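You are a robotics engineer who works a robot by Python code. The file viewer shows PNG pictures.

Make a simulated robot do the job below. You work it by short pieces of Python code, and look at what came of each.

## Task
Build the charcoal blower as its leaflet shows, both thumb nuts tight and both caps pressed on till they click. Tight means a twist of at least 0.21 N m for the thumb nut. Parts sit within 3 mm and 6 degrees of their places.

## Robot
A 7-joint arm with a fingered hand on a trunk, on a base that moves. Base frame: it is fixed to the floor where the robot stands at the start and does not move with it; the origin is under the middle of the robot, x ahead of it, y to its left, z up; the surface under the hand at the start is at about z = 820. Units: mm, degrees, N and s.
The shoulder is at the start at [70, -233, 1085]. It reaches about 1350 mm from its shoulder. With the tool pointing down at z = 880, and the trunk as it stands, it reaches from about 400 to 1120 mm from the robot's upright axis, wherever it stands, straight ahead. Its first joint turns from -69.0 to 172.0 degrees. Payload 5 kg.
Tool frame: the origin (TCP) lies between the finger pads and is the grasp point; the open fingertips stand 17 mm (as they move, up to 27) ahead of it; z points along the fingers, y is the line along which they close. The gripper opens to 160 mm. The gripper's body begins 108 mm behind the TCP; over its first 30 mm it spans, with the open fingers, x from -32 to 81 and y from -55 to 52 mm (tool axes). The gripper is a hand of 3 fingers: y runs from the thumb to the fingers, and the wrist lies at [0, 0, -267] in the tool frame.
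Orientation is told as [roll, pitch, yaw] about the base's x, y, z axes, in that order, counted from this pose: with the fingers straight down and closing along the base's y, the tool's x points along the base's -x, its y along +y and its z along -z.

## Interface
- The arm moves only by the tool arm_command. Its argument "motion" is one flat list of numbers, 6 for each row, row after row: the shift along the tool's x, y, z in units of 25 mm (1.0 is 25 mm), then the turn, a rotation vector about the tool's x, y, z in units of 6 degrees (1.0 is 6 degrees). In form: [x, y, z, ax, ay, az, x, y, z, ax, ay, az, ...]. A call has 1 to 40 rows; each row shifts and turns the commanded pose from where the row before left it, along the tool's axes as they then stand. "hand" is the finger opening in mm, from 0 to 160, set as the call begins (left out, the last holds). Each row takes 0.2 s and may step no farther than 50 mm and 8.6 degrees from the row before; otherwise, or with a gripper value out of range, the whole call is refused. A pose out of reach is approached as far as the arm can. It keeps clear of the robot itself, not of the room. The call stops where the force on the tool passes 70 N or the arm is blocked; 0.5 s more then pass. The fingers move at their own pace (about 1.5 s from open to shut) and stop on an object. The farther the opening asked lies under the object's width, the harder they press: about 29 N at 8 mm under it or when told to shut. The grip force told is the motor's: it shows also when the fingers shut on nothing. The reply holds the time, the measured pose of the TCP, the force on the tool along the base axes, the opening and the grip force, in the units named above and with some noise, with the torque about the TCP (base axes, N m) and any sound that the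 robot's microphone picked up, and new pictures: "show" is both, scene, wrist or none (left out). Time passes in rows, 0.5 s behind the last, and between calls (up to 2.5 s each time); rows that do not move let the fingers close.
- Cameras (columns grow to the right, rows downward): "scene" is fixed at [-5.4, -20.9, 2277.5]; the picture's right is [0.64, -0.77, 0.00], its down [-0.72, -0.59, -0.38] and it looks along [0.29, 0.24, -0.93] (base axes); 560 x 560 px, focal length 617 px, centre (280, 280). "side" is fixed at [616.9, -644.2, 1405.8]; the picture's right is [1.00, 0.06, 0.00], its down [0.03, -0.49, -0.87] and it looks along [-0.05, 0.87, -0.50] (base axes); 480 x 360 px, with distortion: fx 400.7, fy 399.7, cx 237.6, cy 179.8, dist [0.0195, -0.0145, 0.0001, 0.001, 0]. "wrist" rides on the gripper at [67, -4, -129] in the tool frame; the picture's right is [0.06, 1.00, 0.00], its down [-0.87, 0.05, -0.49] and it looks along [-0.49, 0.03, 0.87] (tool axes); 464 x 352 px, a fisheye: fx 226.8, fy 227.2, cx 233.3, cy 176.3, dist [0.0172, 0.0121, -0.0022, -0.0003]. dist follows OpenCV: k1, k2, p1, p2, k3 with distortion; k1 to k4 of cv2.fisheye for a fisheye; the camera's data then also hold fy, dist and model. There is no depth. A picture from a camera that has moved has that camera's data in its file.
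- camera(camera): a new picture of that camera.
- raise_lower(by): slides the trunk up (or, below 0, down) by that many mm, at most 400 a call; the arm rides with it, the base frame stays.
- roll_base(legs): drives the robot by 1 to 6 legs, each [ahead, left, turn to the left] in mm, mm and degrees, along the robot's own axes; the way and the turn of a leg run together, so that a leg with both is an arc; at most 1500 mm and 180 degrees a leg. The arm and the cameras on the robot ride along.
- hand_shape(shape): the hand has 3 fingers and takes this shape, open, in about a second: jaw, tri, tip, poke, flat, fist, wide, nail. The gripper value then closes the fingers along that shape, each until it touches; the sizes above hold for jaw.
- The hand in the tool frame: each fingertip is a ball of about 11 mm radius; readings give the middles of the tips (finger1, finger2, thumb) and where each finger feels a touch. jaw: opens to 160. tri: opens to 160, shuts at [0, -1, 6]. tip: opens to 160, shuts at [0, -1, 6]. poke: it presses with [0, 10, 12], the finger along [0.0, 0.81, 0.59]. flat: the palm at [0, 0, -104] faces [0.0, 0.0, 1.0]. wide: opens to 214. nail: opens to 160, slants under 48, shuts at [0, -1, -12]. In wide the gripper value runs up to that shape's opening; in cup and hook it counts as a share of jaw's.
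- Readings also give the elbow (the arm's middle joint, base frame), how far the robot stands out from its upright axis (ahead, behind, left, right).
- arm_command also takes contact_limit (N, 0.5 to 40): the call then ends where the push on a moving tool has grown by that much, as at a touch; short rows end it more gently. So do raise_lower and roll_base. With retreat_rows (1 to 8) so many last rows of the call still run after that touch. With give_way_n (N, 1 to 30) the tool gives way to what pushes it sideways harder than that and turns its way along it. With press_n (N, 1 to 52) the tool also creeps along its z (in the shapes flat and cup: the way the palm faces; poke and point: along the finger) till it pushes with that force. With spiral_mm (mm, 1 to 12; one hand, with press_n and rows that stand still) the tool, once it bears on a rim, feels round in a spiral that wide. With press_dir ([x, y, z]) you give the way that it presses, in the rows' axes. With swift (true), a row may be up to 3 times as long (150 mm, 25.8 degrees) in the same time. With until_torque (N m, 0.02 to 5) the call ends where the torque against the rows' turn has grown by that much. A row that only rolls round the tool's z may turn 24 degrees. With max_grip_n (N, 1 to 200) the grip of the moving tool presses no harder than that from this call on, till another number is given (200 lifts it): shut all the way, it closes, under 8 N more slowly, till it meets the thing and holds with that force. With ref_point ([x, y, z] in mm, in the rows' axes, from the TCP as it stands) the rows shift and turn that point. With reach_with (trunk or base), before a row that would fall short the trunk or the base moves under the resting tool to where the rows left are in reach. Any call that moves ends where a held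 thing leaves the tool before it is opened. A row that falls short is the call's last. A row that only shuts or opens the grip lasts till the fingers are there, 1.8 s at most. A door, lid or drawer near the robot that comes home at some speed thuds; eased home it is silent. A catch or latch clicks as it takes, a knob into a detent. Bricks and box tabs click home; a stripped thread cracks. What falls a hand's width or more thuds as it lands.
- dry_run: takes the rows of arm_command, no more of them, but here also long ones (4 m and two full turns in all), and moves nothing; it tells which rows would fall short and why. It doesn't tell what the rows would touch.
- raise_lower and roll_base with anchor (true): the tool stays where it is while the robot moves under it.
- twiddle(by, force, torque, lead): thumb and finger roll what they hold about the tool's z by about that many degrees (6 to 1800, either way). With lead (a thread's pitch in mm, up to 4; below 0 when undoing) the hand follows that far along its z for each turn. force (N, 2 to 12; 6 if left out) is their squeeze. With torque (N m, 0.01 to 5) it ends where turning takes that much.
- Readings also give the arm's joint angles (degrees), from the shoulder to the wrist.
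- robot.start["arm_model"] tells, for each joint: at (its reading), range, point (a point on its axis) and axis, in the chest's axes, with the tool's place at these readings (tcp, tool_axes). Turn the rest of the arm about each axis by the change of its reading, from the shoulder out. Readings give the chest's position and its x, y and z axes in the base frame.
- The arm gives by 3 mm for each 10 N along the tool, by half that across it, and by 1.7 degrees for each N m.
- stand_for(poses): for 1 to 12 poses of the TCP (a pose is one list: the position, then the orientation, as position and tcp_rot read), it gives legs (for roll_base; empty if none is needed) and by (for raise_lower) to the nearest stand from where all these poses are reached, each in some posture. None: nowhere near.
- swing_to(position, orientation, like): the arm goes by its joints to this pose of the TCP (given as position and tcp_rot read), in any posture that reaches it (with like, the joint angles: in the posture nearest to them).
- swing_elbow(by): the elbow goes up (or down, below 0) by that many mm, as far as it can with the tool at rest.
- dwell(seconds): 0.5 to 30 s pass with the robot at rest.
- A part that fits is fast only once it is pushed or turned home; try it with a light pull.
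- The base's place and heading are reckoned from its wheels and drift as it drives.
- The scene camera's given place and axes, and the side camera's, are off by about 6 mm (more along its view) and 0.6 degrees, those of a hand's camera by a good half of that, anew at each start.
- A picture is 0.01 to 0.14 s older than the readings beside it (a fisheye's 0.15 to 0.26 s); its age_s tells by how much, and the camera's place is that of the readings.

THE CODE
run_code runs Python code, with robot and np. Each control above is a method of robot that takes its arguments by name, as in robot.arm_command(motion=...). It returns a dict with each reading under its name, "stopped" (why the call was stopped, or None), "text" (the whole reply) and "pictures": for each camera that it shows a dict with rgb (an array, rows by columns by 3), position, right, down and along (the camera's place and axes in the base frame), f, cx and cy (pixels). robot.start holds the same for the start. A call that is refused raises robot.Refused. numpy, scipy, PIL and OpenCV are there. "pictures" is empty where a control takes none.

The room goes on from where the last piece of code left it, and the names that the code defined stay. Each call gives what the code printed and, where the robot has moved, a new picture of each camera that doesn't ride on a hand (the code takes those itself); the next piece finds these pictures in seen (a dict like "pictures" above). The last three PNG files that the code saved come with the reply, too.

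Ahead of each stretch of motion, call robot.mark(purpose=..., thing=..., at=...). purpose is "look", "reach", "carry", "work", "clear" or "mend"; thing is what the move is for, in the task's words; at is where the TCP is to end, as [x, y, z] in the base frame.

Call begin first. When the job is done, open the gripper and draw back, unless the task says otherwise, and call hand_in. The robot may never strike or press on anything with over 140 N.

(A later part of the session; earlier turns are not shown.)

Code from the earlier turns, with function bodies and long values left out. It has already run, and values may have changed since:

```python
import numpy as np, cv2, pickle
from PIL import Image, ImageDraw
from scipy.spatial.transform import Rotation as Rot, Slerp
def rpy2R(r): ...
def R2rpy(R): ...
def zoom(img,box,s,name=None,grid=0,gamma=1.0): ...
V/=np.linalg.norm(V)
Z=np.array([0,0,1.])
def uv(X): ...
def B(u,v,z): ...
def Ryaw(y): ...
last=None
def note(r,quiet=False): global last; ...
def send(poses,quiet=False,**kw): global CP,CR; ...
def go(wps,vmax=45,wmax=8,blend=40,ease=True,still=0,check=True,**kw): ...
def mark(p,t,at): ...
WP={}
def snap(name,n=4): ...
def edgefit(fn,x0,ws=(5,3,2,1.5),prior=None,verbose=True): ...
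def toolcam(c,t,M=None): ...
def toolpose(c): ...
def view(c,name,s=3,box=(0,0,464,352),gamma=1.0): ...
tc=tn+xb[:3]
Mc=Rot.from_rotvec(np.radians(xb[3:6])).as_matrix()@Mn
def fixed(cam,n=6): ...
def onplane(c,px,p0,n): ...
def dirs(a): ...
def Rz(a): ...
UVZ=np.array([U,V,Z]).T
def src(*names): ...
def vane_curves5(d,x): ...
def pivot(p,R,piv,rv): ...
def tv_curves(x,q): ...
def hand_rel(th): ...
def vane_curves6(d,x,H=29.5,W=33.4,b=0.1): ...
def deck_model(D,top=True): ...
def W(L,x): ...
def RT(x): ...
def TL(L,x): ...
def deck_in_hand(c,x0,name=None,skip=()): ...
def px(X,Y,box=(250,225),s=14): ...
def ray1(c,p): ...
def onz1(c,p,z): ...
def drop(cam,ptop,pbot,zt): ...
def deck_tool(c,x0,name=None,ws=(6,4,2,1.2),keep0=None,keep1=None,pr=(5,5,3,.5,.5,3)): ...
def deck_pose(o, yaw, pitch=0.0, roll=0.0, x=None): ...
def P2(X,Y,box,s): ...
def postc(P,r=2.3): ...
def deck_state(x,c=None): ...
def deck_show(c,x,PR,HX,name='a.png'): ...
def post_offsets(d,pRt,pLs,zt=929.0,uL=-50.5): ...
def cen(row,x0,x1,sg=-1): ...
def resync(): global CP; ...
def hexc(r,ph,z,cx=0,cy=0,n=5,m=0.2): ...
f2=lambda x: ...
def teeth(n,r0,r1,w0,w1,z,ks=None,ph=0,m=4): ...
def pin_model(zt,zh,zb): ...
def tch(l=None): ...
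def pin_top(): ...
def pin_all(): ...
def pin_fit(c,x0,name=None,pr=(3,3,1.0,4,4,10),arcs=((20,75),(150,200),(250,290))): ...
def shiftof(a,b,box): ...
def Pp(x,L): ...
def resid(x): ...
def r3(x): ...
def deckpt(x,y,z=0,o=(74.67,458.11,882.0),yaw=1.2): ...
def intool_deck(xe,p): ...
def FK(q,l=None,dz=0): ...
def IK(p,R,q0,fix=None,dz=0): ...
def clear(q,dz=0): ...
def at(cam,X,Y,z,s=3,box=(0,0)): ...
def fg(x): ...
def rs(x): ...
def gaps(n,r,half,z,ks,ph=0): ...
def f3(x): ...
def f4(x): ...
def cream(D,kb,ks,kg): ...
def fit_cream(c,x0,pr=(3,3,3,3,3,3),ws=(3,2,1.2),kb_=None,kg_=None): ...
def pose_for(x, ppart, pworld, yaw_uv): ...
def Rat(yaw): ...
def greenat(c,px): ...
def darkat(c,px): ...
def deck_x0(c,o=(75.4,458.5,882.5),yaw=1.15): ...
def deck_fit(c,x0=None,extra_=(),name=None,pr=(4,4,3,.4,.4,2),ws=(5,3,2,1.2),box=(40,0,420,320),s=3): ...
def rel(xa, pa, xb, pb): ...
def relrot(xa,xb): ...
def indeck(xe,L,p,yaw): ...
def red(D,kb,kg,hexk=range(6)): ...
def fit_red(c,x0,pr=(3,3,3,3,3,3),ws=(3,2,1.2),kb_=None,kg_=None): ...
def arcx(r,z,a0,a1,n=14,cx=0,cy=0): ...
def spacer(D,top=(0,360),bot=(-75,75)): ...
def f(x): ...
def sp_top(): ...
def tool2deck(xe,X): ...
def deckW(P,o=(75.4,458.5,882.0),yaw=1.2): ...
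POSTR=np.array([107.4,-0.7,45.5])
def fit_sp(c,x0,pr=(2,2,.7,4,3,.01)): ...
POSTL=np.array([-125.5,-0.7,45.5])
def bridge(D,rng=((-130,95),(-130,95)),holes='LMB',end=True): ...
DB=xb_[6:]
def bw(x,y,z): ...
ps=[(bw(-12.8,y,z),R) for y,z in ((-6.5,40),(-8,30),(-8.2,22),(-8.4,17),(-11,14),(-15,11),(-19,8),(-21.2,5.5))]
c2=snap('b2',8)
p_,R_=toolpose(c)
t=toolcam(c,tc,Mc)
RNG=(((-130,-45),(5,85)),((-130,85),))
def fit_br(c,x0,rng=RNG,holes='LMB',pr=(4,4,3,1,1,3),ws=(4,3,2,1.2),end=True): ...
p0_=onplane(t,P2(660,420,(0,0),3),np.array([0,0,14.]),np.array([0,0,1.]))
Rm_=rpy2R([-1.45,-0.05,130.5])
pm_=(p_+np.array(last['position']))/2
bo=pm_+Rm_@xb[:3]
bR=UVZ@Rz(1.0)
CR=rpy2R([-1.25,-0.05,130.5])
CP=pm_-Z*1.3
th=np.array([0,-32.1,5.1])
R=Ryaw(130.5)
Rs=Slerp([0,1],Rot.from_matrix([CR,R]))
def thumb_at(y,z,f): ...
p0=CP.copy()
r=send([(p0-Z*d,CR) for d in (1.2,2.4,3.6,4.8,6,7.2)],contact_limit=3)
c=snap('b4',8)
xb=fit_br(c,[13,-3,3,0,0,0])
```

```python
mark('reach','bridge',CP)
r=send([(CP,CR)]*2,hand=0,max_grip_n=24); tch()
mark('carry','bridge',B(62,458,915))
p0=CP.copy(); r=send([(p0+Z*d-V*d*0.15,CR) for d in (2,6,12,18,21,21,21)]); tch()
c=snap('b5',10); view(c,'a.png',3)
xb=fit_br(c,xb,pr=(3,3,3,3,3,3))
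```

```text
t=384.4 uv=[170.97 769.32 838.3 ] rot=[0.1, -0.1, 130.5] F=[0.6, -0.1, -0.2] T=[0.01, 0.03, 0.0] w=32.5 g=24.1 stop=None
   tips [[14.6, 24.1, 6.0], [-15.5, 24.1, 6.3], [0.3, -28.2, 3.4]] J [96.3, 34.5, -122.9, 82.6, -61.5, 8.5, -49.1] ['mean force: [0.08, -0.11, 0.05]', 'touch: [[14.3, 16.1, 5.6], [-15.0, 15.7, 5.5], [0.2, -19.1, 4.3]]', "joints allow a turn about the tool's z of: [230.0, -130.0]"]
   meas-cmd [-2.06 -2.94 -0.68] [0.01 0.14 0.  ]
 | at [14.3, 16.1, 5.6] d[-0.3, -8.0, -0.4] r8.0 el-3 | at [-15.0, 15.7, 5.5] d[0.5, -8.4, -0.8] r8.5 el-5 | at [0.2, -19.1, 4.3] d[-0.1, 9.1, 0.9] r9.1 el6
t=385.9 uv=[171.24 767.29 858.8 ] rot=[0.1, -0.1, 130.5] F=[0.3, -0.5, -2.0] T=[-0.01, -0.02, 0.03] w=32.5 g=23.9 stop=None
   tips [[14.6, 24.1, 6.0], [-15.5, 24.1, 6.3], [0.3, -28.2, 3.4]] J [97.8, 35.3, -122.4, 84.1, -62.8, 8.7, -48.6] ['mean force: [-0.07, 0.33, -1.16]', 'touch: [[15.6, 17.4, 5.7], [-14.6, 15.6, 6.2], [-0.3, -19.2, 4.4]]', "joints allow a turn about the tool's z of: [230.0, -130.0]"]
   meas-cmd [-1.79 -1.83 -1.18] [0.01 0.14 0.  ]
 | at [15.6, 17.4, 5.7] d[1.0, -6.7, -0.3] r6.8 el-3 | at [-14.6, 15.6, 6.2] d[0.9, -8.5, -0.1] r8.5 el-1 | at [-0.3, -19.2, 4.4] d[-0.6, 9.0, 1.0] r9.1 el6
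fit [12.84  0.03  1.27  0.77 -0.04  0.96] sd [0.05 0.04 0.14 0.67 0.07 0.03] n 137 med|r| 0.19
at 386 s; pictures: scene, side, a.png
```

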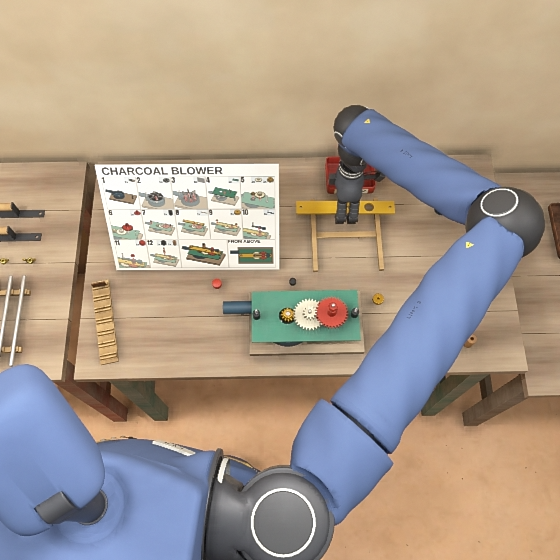

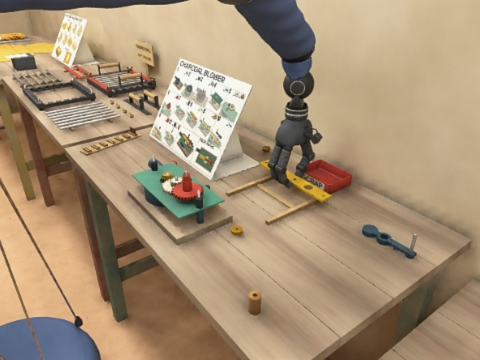

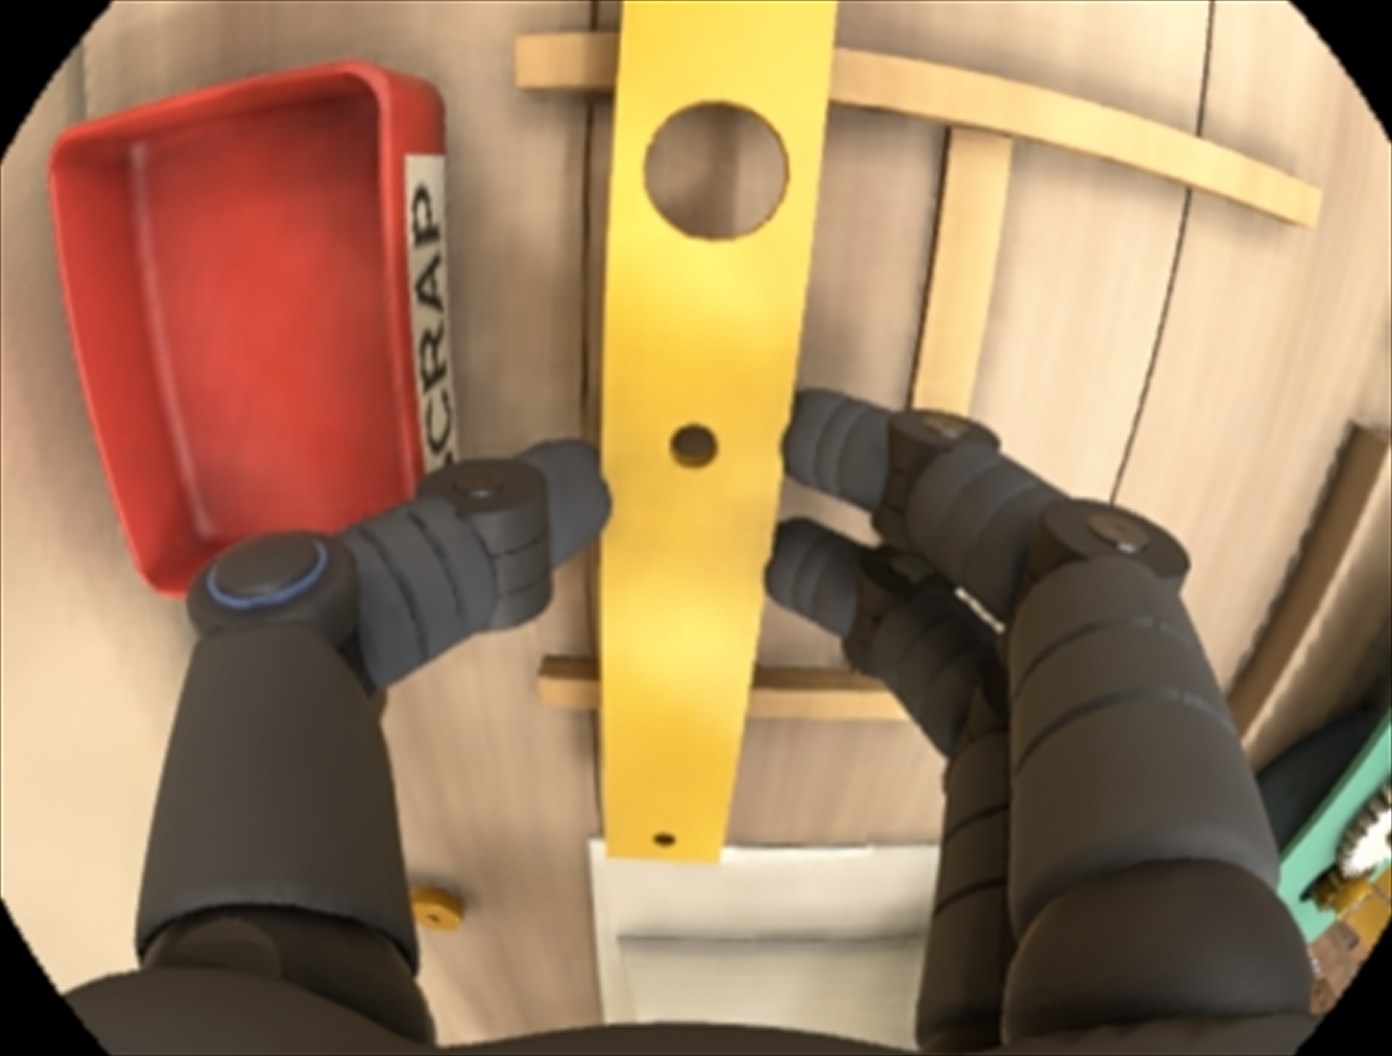

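```python
xb[3]=0.8
tg,R=pose_for(xb,[0,0,-6],deckpt(0.2,-0.3,66,o=(76,459.3,882.5)),1.25); print(uv(tg),R2rpy(R))
r=go([(B(166,700,940),R),(B(135,560,988),R),(tg+Z*30,R),(tg,R)],vmax=30,blend=28,still=3); tch()
c=snap('b6',12); view(c,'a.png',3)
xb=fit_br(c,xb,pr=(3,3,3,.3,3,3),holes='LMB')
xe=deck_fit(c,None,[],None,pr=(4,4,3,.1,.1,2))
for nm,a_,b_ in (('L',[-126.1,0,-6],POSTL),('M',[0,0,-6],[0,0,33.3]),('B',[52.3,0,-6],[52.3,0,46.5]),('R',[106.9,0,-6],POSTR)): print(nm,rel(xb,a_,xe,b_))
print(relrot(xb,xe))
```

```text
[ 63.37 458.55 955.76] [  0.8    0.03 131.64]
t=389.8 uv=[ 62.43 455.02 957.4 ] rot=[0.9, 0.0, 131.8] F=[0.1, 0.0, -0.8] T=[0.02, 0.01, 0.01] w=32.5 g=24.1 stop=None
   tips [[14.6, 24.1, 6.0], [-15.5, 24.1, 6.3], [0.3, -28.2, 3.4]] J [107.1, 46.6, -119.5, 133.6, -70.1, -2.3, -15.6] ['mean force: [0.11, 0.26, -1.89]', 'touch: [[15.1, 16.7, 5.1], [-15.1, 15.6, 6.6], [0.4, -19.3, 4.2]]', "joints allow a turn about the tool's z of: [190.0, -150.0]"]
   meas-cmd [-0.94 -3.53  1.64] [-0.04  0.09  0.16]
 | at [15.1, 16.7, 5.1] d[0.5, -7.4, -0.9] r7.5 el-7 | at [-15.1, 15.6, 6.6] d[0.4, -8.5, 0.3] r8.5 el2 | at [0.4, -19.3, 4.2] d[0.1, 8.9, 0.8] r8.9 el5
fit [12.87  0.08  1.55  0.82 -0.37  0.93] sd [0.05 0.03 0.16 0.28 0.08 0.03] n 137 med|r| 0.19
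fit [12.75 -2.15 73.61  0.79 -0.1   1.23] sd [0.32 0.05 0.13 0.09 0.09 0.04] n 90 med|r| 0.10
deck origin [ 76.11 460.17 882.14] yaw 0.98
L [  0.6    1.21 -21.17]
M [  0.01   1.24 -32.78]
B [  0.01   0.96 -19.33]
R [  0.51  -0.03 -20.08]
[0.03 0.27 0.31]
at 390 s; pictures: scene, side, a.png
```

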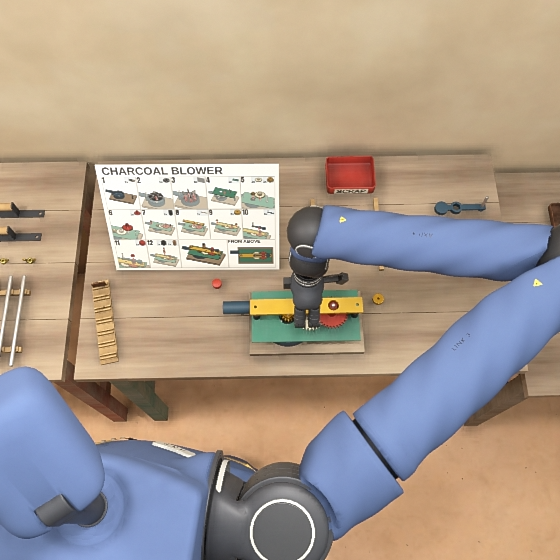

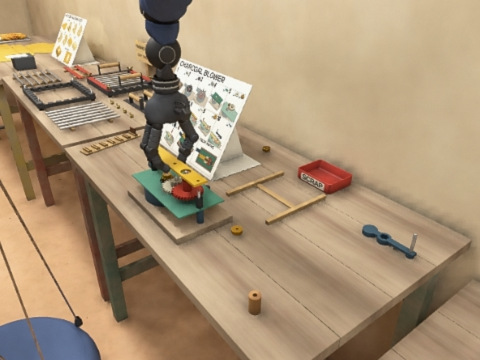

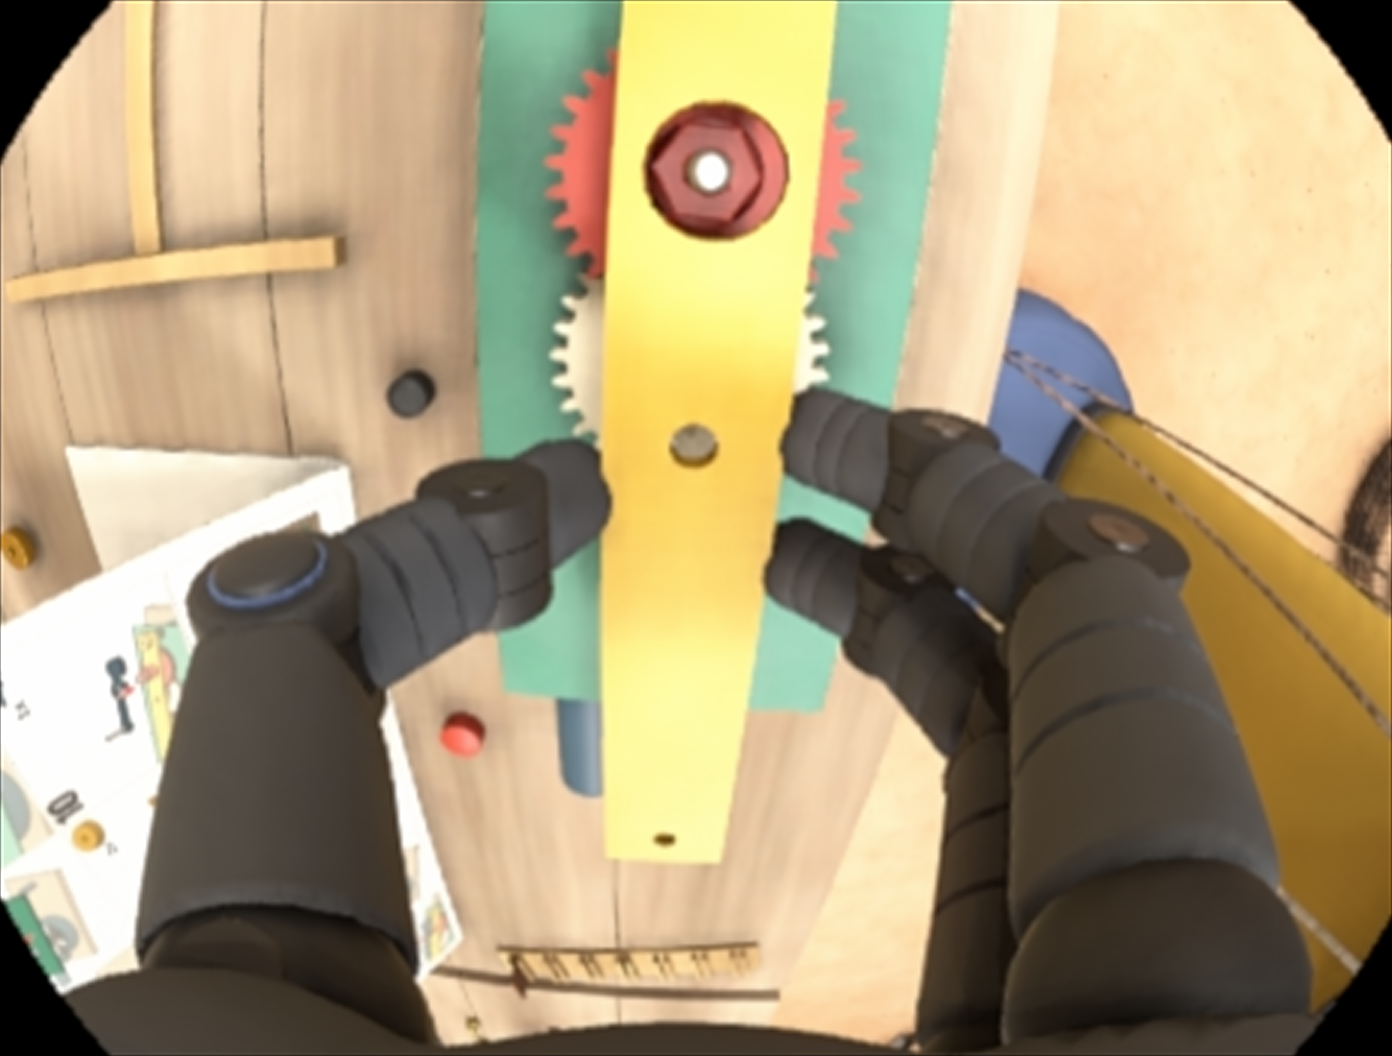

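```python
TT=arcx(2.9,71.8,0,360,16,52.3,0)
def br_state(c,name=None):
    global xb,xe
    xb=fit_br(c,xb,pr=(3,3,3,.3,3,3),holes='LMB')
    xe=deck_fit(c,None,[TT],name,pr=(4,4,3,.1,.1,2))
    for nm,a_,b_ in (('L',[-126.1,0,-6],POSTL),('M',[0,0,-6],[0,0,33.3]),('B',[52.3,0,-6],[52.3,0,46.5]),('R',[106.9,0,-6],POSTR)): print(nm,rel(xb,a_,xe,b_))
    print(relrot(xb,xe))
br_state(c)
mark('work','bridge',CP-Z*41)
p0=CP.copy(); R0_=CR.copy(); e,n=dirs(1.2)
rv=-relrot(xb,xe); rv[0]=0; rvw=rv[1]*n+rv[2]*Z
o=e*0.2+n*0.6
ps=[]
for f,d in ((.5,3),(1,8),(1,13),(1,16.5),(1,17.3),(1,17.3),(1,17.3)):
    ps.append(pivot(p0+o*f-Z*d,R0_,p0+o*f-Z*(d+4),rvw*f))
r=send(ps,contact_limit=4)
c=snap('b7',12); br_state(c,'a.png')
```

```text
fit [12.87  0.08  1.56  0.84 -0.37  0.92] sd [0.05 0.03 0.16 0.28 0.08 0.03] n 137 med|r| 0.19
fit [12.67 -2.15 73.64  0.8  -0.08  1.23] sd [0.09 0.04 0.11 0.05 0.05 0.04] n 106 med|r| 0.11
deck origin [ 76.03 460.17 882.1 ] yaw 0.98
L [  0.49   1.19 -21.25]
M [ -0.11   1.21 -32.81]
B [ -0.1    0.94 -19.35]
R [  0.4   -0.06 -20.07]
[0.03 0.29 0.31]
t=391.4 uv=[ 62.76 456.05 938.7 ] rot=[1.0, 0.5, 131.3] F=[0.4, -0.1, -1.3] T=[0.02, 0.0, -0.01] w=32.5 g=23.9 stop=None
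   tips [[14.6, 24.1, 6.0], [-15.5, 24.1, 6.3], [0.3, -28.2, 3.4]] J [105.4, 46.0, -120.0, 132.8, -69.8, -4.1, -15.3] ['mean force: [-0.22, -0.52, -1.52]', 'touch: [[14.7, 17.5, 5.3], [-15.1, 15.9, 6.3], [-0.2, -18.6, 4.3]]', "joints allow a turn about the tool's z of: [190.0, -150.0]"]
   meas-cmd [-0.79 -3.11  0.24] [-0.26  0.03 -0.04]
fit [12.86  0.03  1.37  0.78 -0.29  0.89] sd [0.04 0.03 0.13 0.29 0.07 0.02] n 137 med|r| 0.11
fit [12.55 -1.46 56.37  0.85 -0.41  0.76] sd [0.08 0.04 0.09 0.05 0.05 0.03] n 106 med|r| 0.10
deck origin [ 76.37 460.25 882.14] yaw 1.14
L [ 0.66 -0.31 -3.25]
M [  0.06   0.67 -15.72]
B [ 0.06  0.79 -2.64]
R [ 0.56  0.21 -3.75]
[-0.07 -0.12 -0.13]
at 391 s; pictures: scene, side, a.png
```

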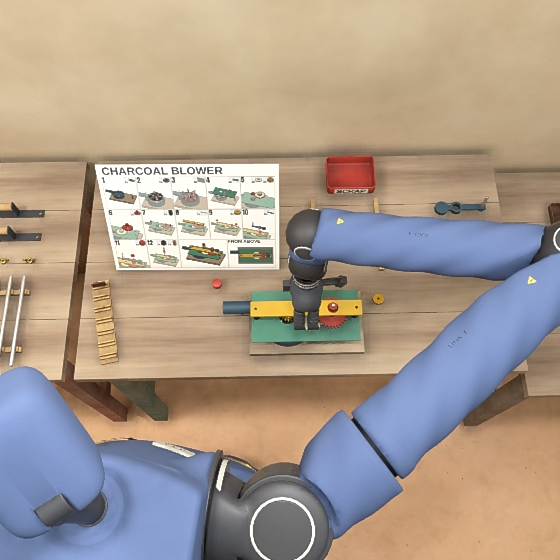

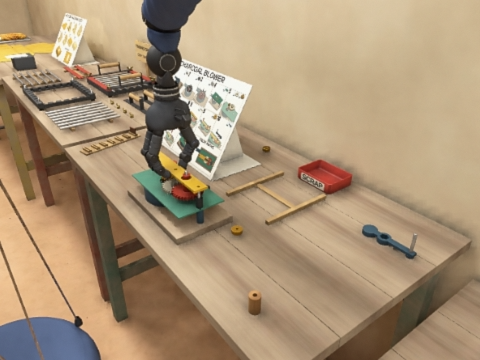

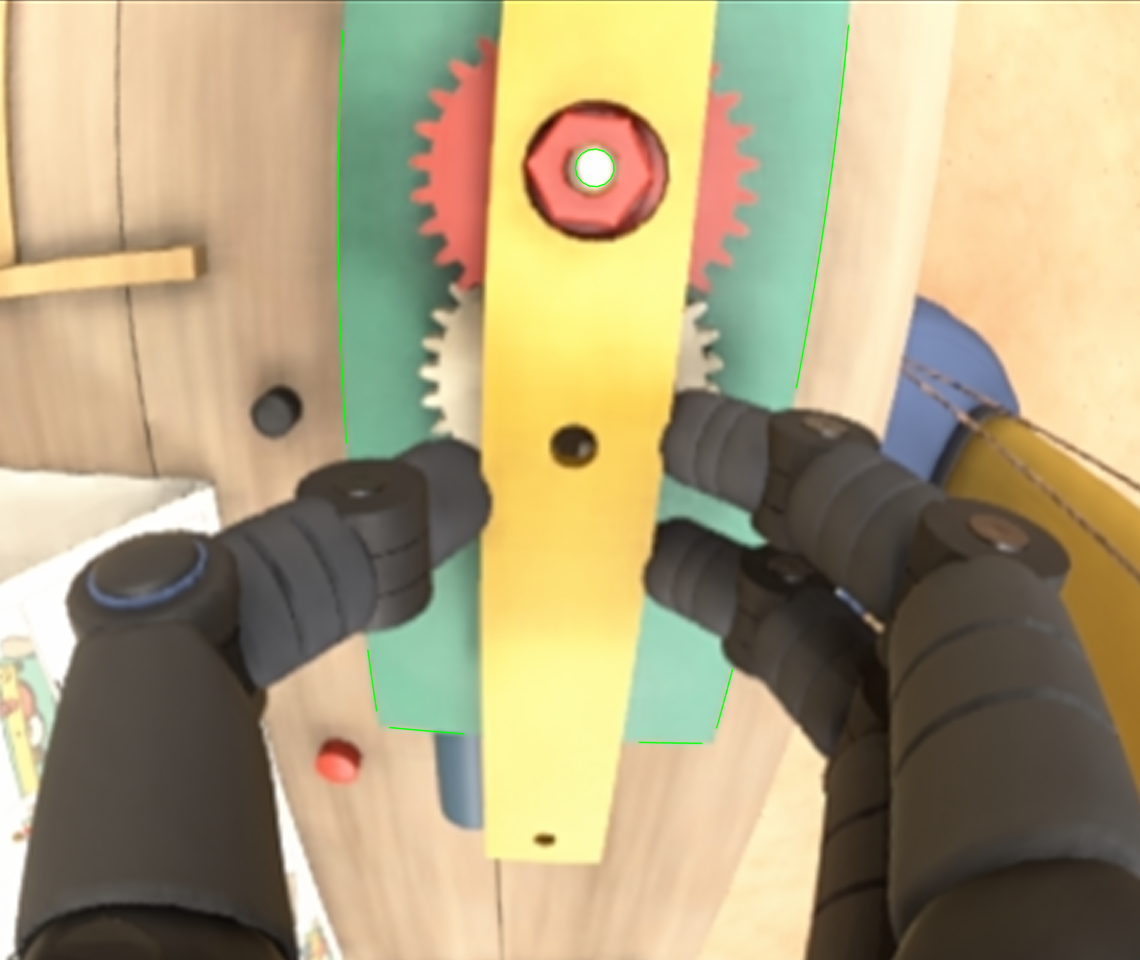

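```python
p0=CP.copy(); R0_=CR.copy(); o=e*0.35+n*0.25
R1=Rot.from_rotvec(np.radians(0.1)*Z).as_matrix()@R0_
r=send([(p0+o-Z*d,R1) for d in (1,2.2,3.4,4.6,6,8,11,14,16,18,20,22,23.5,25,26.5)],contact_limit=2.5); tch()
if r['stopped']: resync()
print(p0[2]-CP[2]); c=snap('b8',12); br_state(c,'a.png')
D_=fixed('side',10); Image.fromarray(zoom(D_['rgb'],(135,145,225,220),14,gamma=0.9)).save('c.png')
```

```text
t=395.1 uv=[ 63.44 457.04 915.9 ] rot=[1.0, 0.5, 131.3] F=[1.0, -0.7, -0.8] T=[0.01, 0.02, 0.01] w=32.7 g=23.9 stop=stopped in row 15: the force on the tool changed by as much as was asked; the commanded pose now lies on the row's line, as far along as the tool got
   tips [[14.6, 24.1, 6.0], [-15.5, 24.1, 6.3], [0.3, -28.2, 3.4]] J [102.9, 45.9, -120.5, 131.7, -69.0, -6.5, -16.3] ['touch: [[14.8, 17.8, 5.9], [-15.4, 15.8, 5.5], [-0.3, -18.2, 3.1]]', "joints allow a turn about the tool's z of: [190.0, -150.0]", "stopped in row 15: the force on the tool changed by as much as was asked; the commanded pose now lies on the row's line, as far along as the tool got"]
   meas-cmd [-0.45 -2.37  3.94] [-0.26  0.03 -0.14]
 | at [14.8, 17.8, 5.9] d[0.2, -6.3, -0.1] r6.3 el-1 | at [-15.4, 15.8, 5.5] d[0.1, -8.3, -0.8] r8.3 el-6 | at [-0.3, -18.2, 3.1] d[-0.6, 10.0, -0.3] r10.0 el-2
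22.96951657639636
fit [13.73 -0.05  0.98  0.76 -0.53  0.79] sd [0.05 0.03 0.14 0.28 0.08 0.03] n 127 med|r| 0.19
fit [11.74 -0.91 32.44  0.81 -0.41  0.76] sd [0.05 0.03 0.07 0.04 0.03 0.03] n 106 med|r| 0.10
deck origin [ 75.78 460.28 883.1 ] yaw 1.24
L [-1.17 -0.37 19.75]
M [-1.77  0.39  7.82]
B [-1.77  0.41 21.13]
R [-1.27 -0.26 20.25]
[-0.06  0.12 -0.03]
at 395 s; pictures: scene, side, a.png, c.png
```

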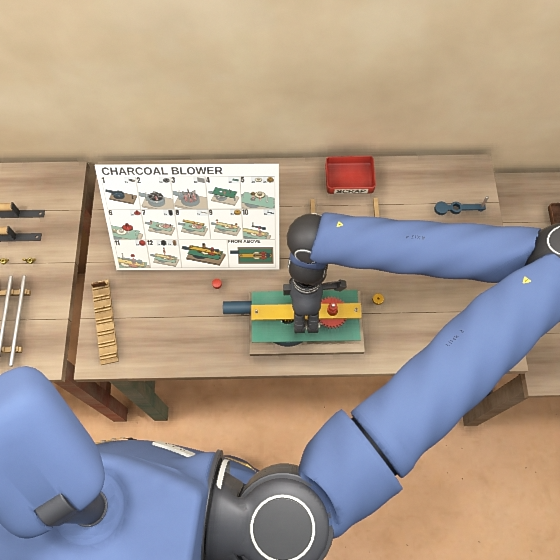

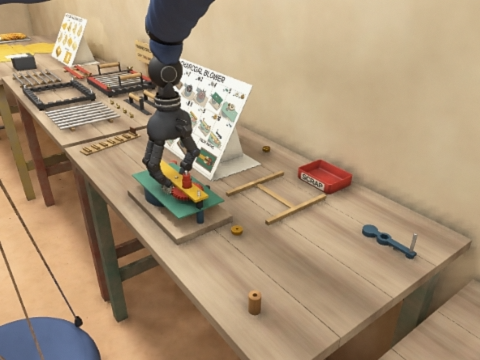

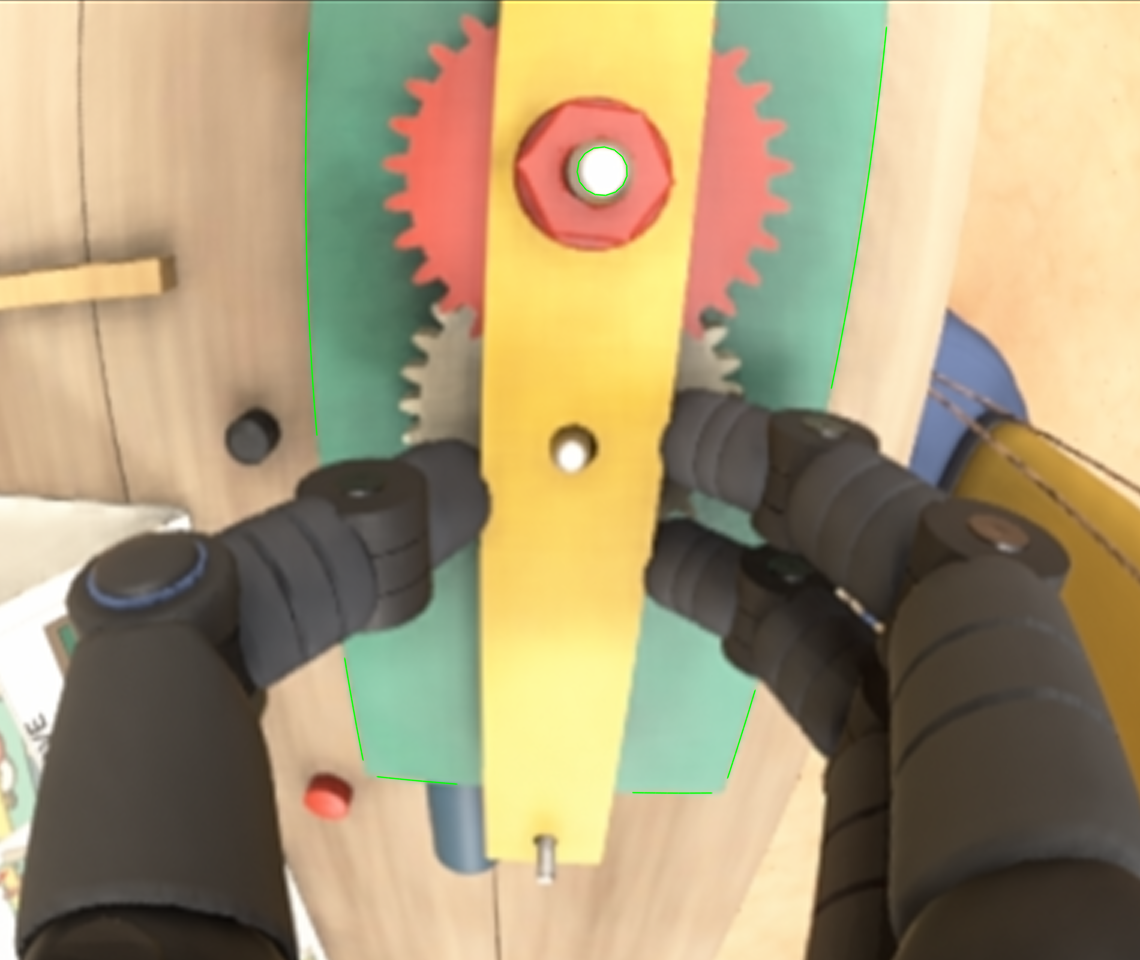

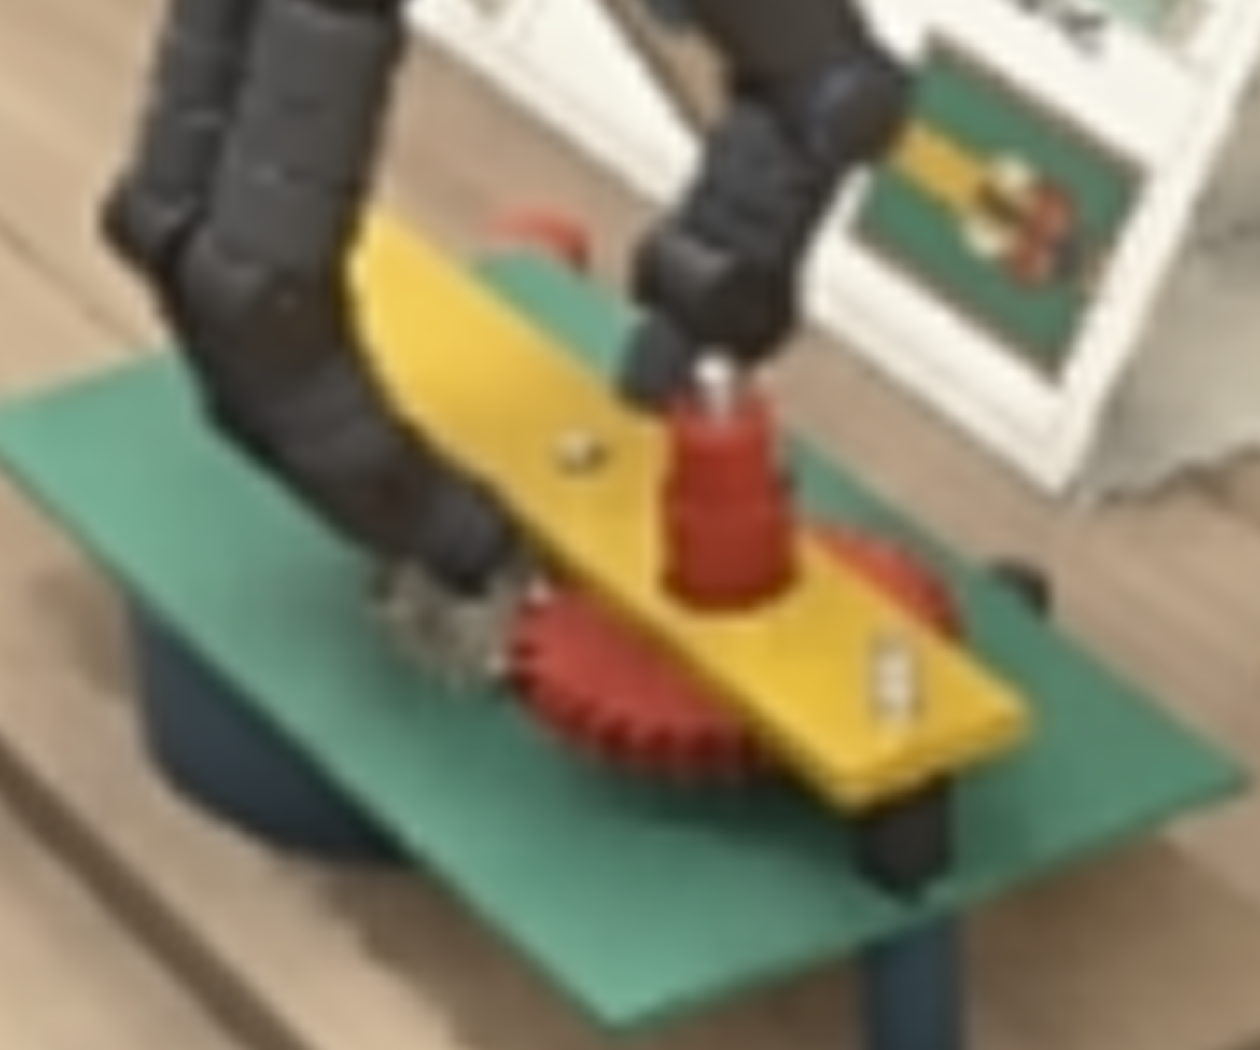

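```python
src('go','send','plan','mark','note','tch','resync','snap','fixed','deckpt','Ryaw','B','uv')
print(uv(CP), R2rpy(CR))
```

```text
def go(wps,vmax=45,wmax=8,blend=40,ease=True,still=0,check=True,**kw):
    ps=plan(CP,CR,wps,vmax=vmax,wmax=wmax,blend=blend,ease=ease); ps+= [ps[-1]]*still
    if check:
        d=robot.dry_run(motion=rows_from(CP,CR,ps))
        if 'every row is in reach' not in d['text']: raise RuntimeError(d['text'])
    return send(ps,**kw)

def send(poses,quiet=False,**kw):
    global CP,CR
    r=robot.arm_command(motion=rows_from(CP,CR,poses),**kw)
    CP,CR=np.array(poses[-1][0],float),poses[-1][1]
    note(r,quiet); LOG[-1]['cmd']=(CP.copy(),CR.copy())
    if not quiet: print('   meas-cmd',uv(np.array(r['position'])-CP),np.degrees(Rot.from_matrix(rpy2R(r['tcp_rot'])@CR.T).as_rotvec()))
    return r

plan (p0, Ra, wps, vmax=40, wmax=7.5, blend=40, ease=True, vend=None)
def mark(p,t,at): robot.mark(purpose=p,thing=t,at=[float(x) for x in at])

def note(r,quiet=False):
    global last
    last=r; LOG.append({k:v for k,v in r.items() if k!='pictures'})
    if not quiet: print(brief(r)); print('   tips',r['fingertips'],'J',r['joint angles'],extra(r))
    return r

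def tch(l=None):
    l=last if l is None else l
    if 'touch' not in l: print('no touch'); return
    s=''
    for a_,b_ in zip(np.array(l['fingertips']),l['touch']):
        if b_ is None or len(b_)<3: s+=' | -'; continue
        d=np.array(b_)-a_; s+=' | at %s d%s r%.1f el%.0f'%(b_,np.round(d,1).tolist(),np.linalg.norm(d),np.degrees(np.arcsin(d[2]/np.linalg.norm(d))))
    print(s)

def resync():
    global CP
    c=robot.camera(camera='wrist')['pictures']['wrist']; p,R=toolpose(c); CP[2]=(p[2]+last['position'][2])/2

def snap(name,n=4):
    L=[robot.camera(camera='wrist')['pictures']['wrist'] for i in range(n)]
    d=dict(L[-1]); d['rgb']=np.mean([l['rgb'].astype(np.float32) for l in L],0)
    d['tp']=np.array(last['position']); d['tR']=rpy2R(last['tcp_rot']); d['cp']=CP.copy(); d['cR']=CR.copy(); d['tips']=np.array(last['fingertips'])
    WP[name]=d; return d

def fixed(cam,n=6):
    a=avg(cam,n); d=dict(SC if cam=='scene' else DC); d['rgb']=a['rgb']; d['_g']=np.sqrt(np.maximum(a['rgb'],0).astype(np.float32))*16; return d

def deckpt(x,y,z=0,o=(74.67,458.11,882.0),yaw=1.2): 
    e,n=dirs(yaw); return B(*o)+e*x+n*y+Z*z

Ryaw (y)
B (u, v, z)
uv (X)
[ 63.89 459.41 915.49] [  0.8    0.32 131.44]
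at 395 s; pictures: none, as the robot has not moved
```

```python
sd=fixed('side',6); sc=fixed('scene',6)
view(sd,'side.png',s=3); view(sc,'scene.png',s=3,box=(60,20,520,420))
w=snap('br_end',4); view(w,'wr.png',s=3)
print(list(WP.keys()))
```

```text
['rot1', 'rot1b', 'rot2', 'rot3', 'rot4', 'lf1', 'h1', 'h2', 'h3', 'lf2', 'r1', 'r2', 'r3', 'r4', 'v1a', 'v1b', 'v1c', 'v1d', 'v1e', 'v1f', 'v1g', 'v1h', 'v1i', 'v1j', 'v1k', 'r5', 'r6', 'v1l', 'v1m', 'v1n', 'v1o', 'v1p', 'v1q', 'p1a', 'p1b', 'v2a', 'v2b', 'v2c', 'v2d', 'v2r', 'p2a', 'p2b', 'v3a', 'v3b', 'v3c', 'v3d', 'v3e', 'v3f', 'v3r', 'p3a', 'p3b', 'p3c', 'v4a', 'v4b', 'v4c', 'v4d', 'v4r', 'p4a', 'p4b', 'v5a', 'v5b', 'v5c', 'v5d', 'v5r', 'p5a', 'p5b', 'v6a', 'v6b', 'v6c', 'v6d', 'v6e', 'v6f', 'v6g', 'v6r', 'v6s', 'v6t', 'm1', 'm2', 'm3', 'm4', 'm5', 'm6', 'm7', 'm8', 'm9', 'd1', 'd2', 'd3', 'd4', 'd5', 'd6', 'd7', 'd8', 'd9', 'd10', 'd11', 'd12', 'd13', 'd14', 'd15', 'd16', 'd17', 'd18', 'e1', 'e2', 'n1', 'n2', 'n3', 'n4', 'n5', 'n6', 'n7', 'n8', 'n9', 'n10', 'n11', 'n12', 'n13', 'n14', 'n15', 'n16', 'n17', 'g1', 'g2', 'g3', 'g4', 'g5', 'g6', 'g7', 's1', 's2', 's3', 's4', 's5', 's6', 's7', 's8', 's9', 's10', 's11', 's12', 's13', 'b1', 'b2', 'b3', 'b4', 'b5', 'b6', 'b7', 'b8', 'br_end']
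at 395 s; pictures: side.png, scene.png, wr.png
```

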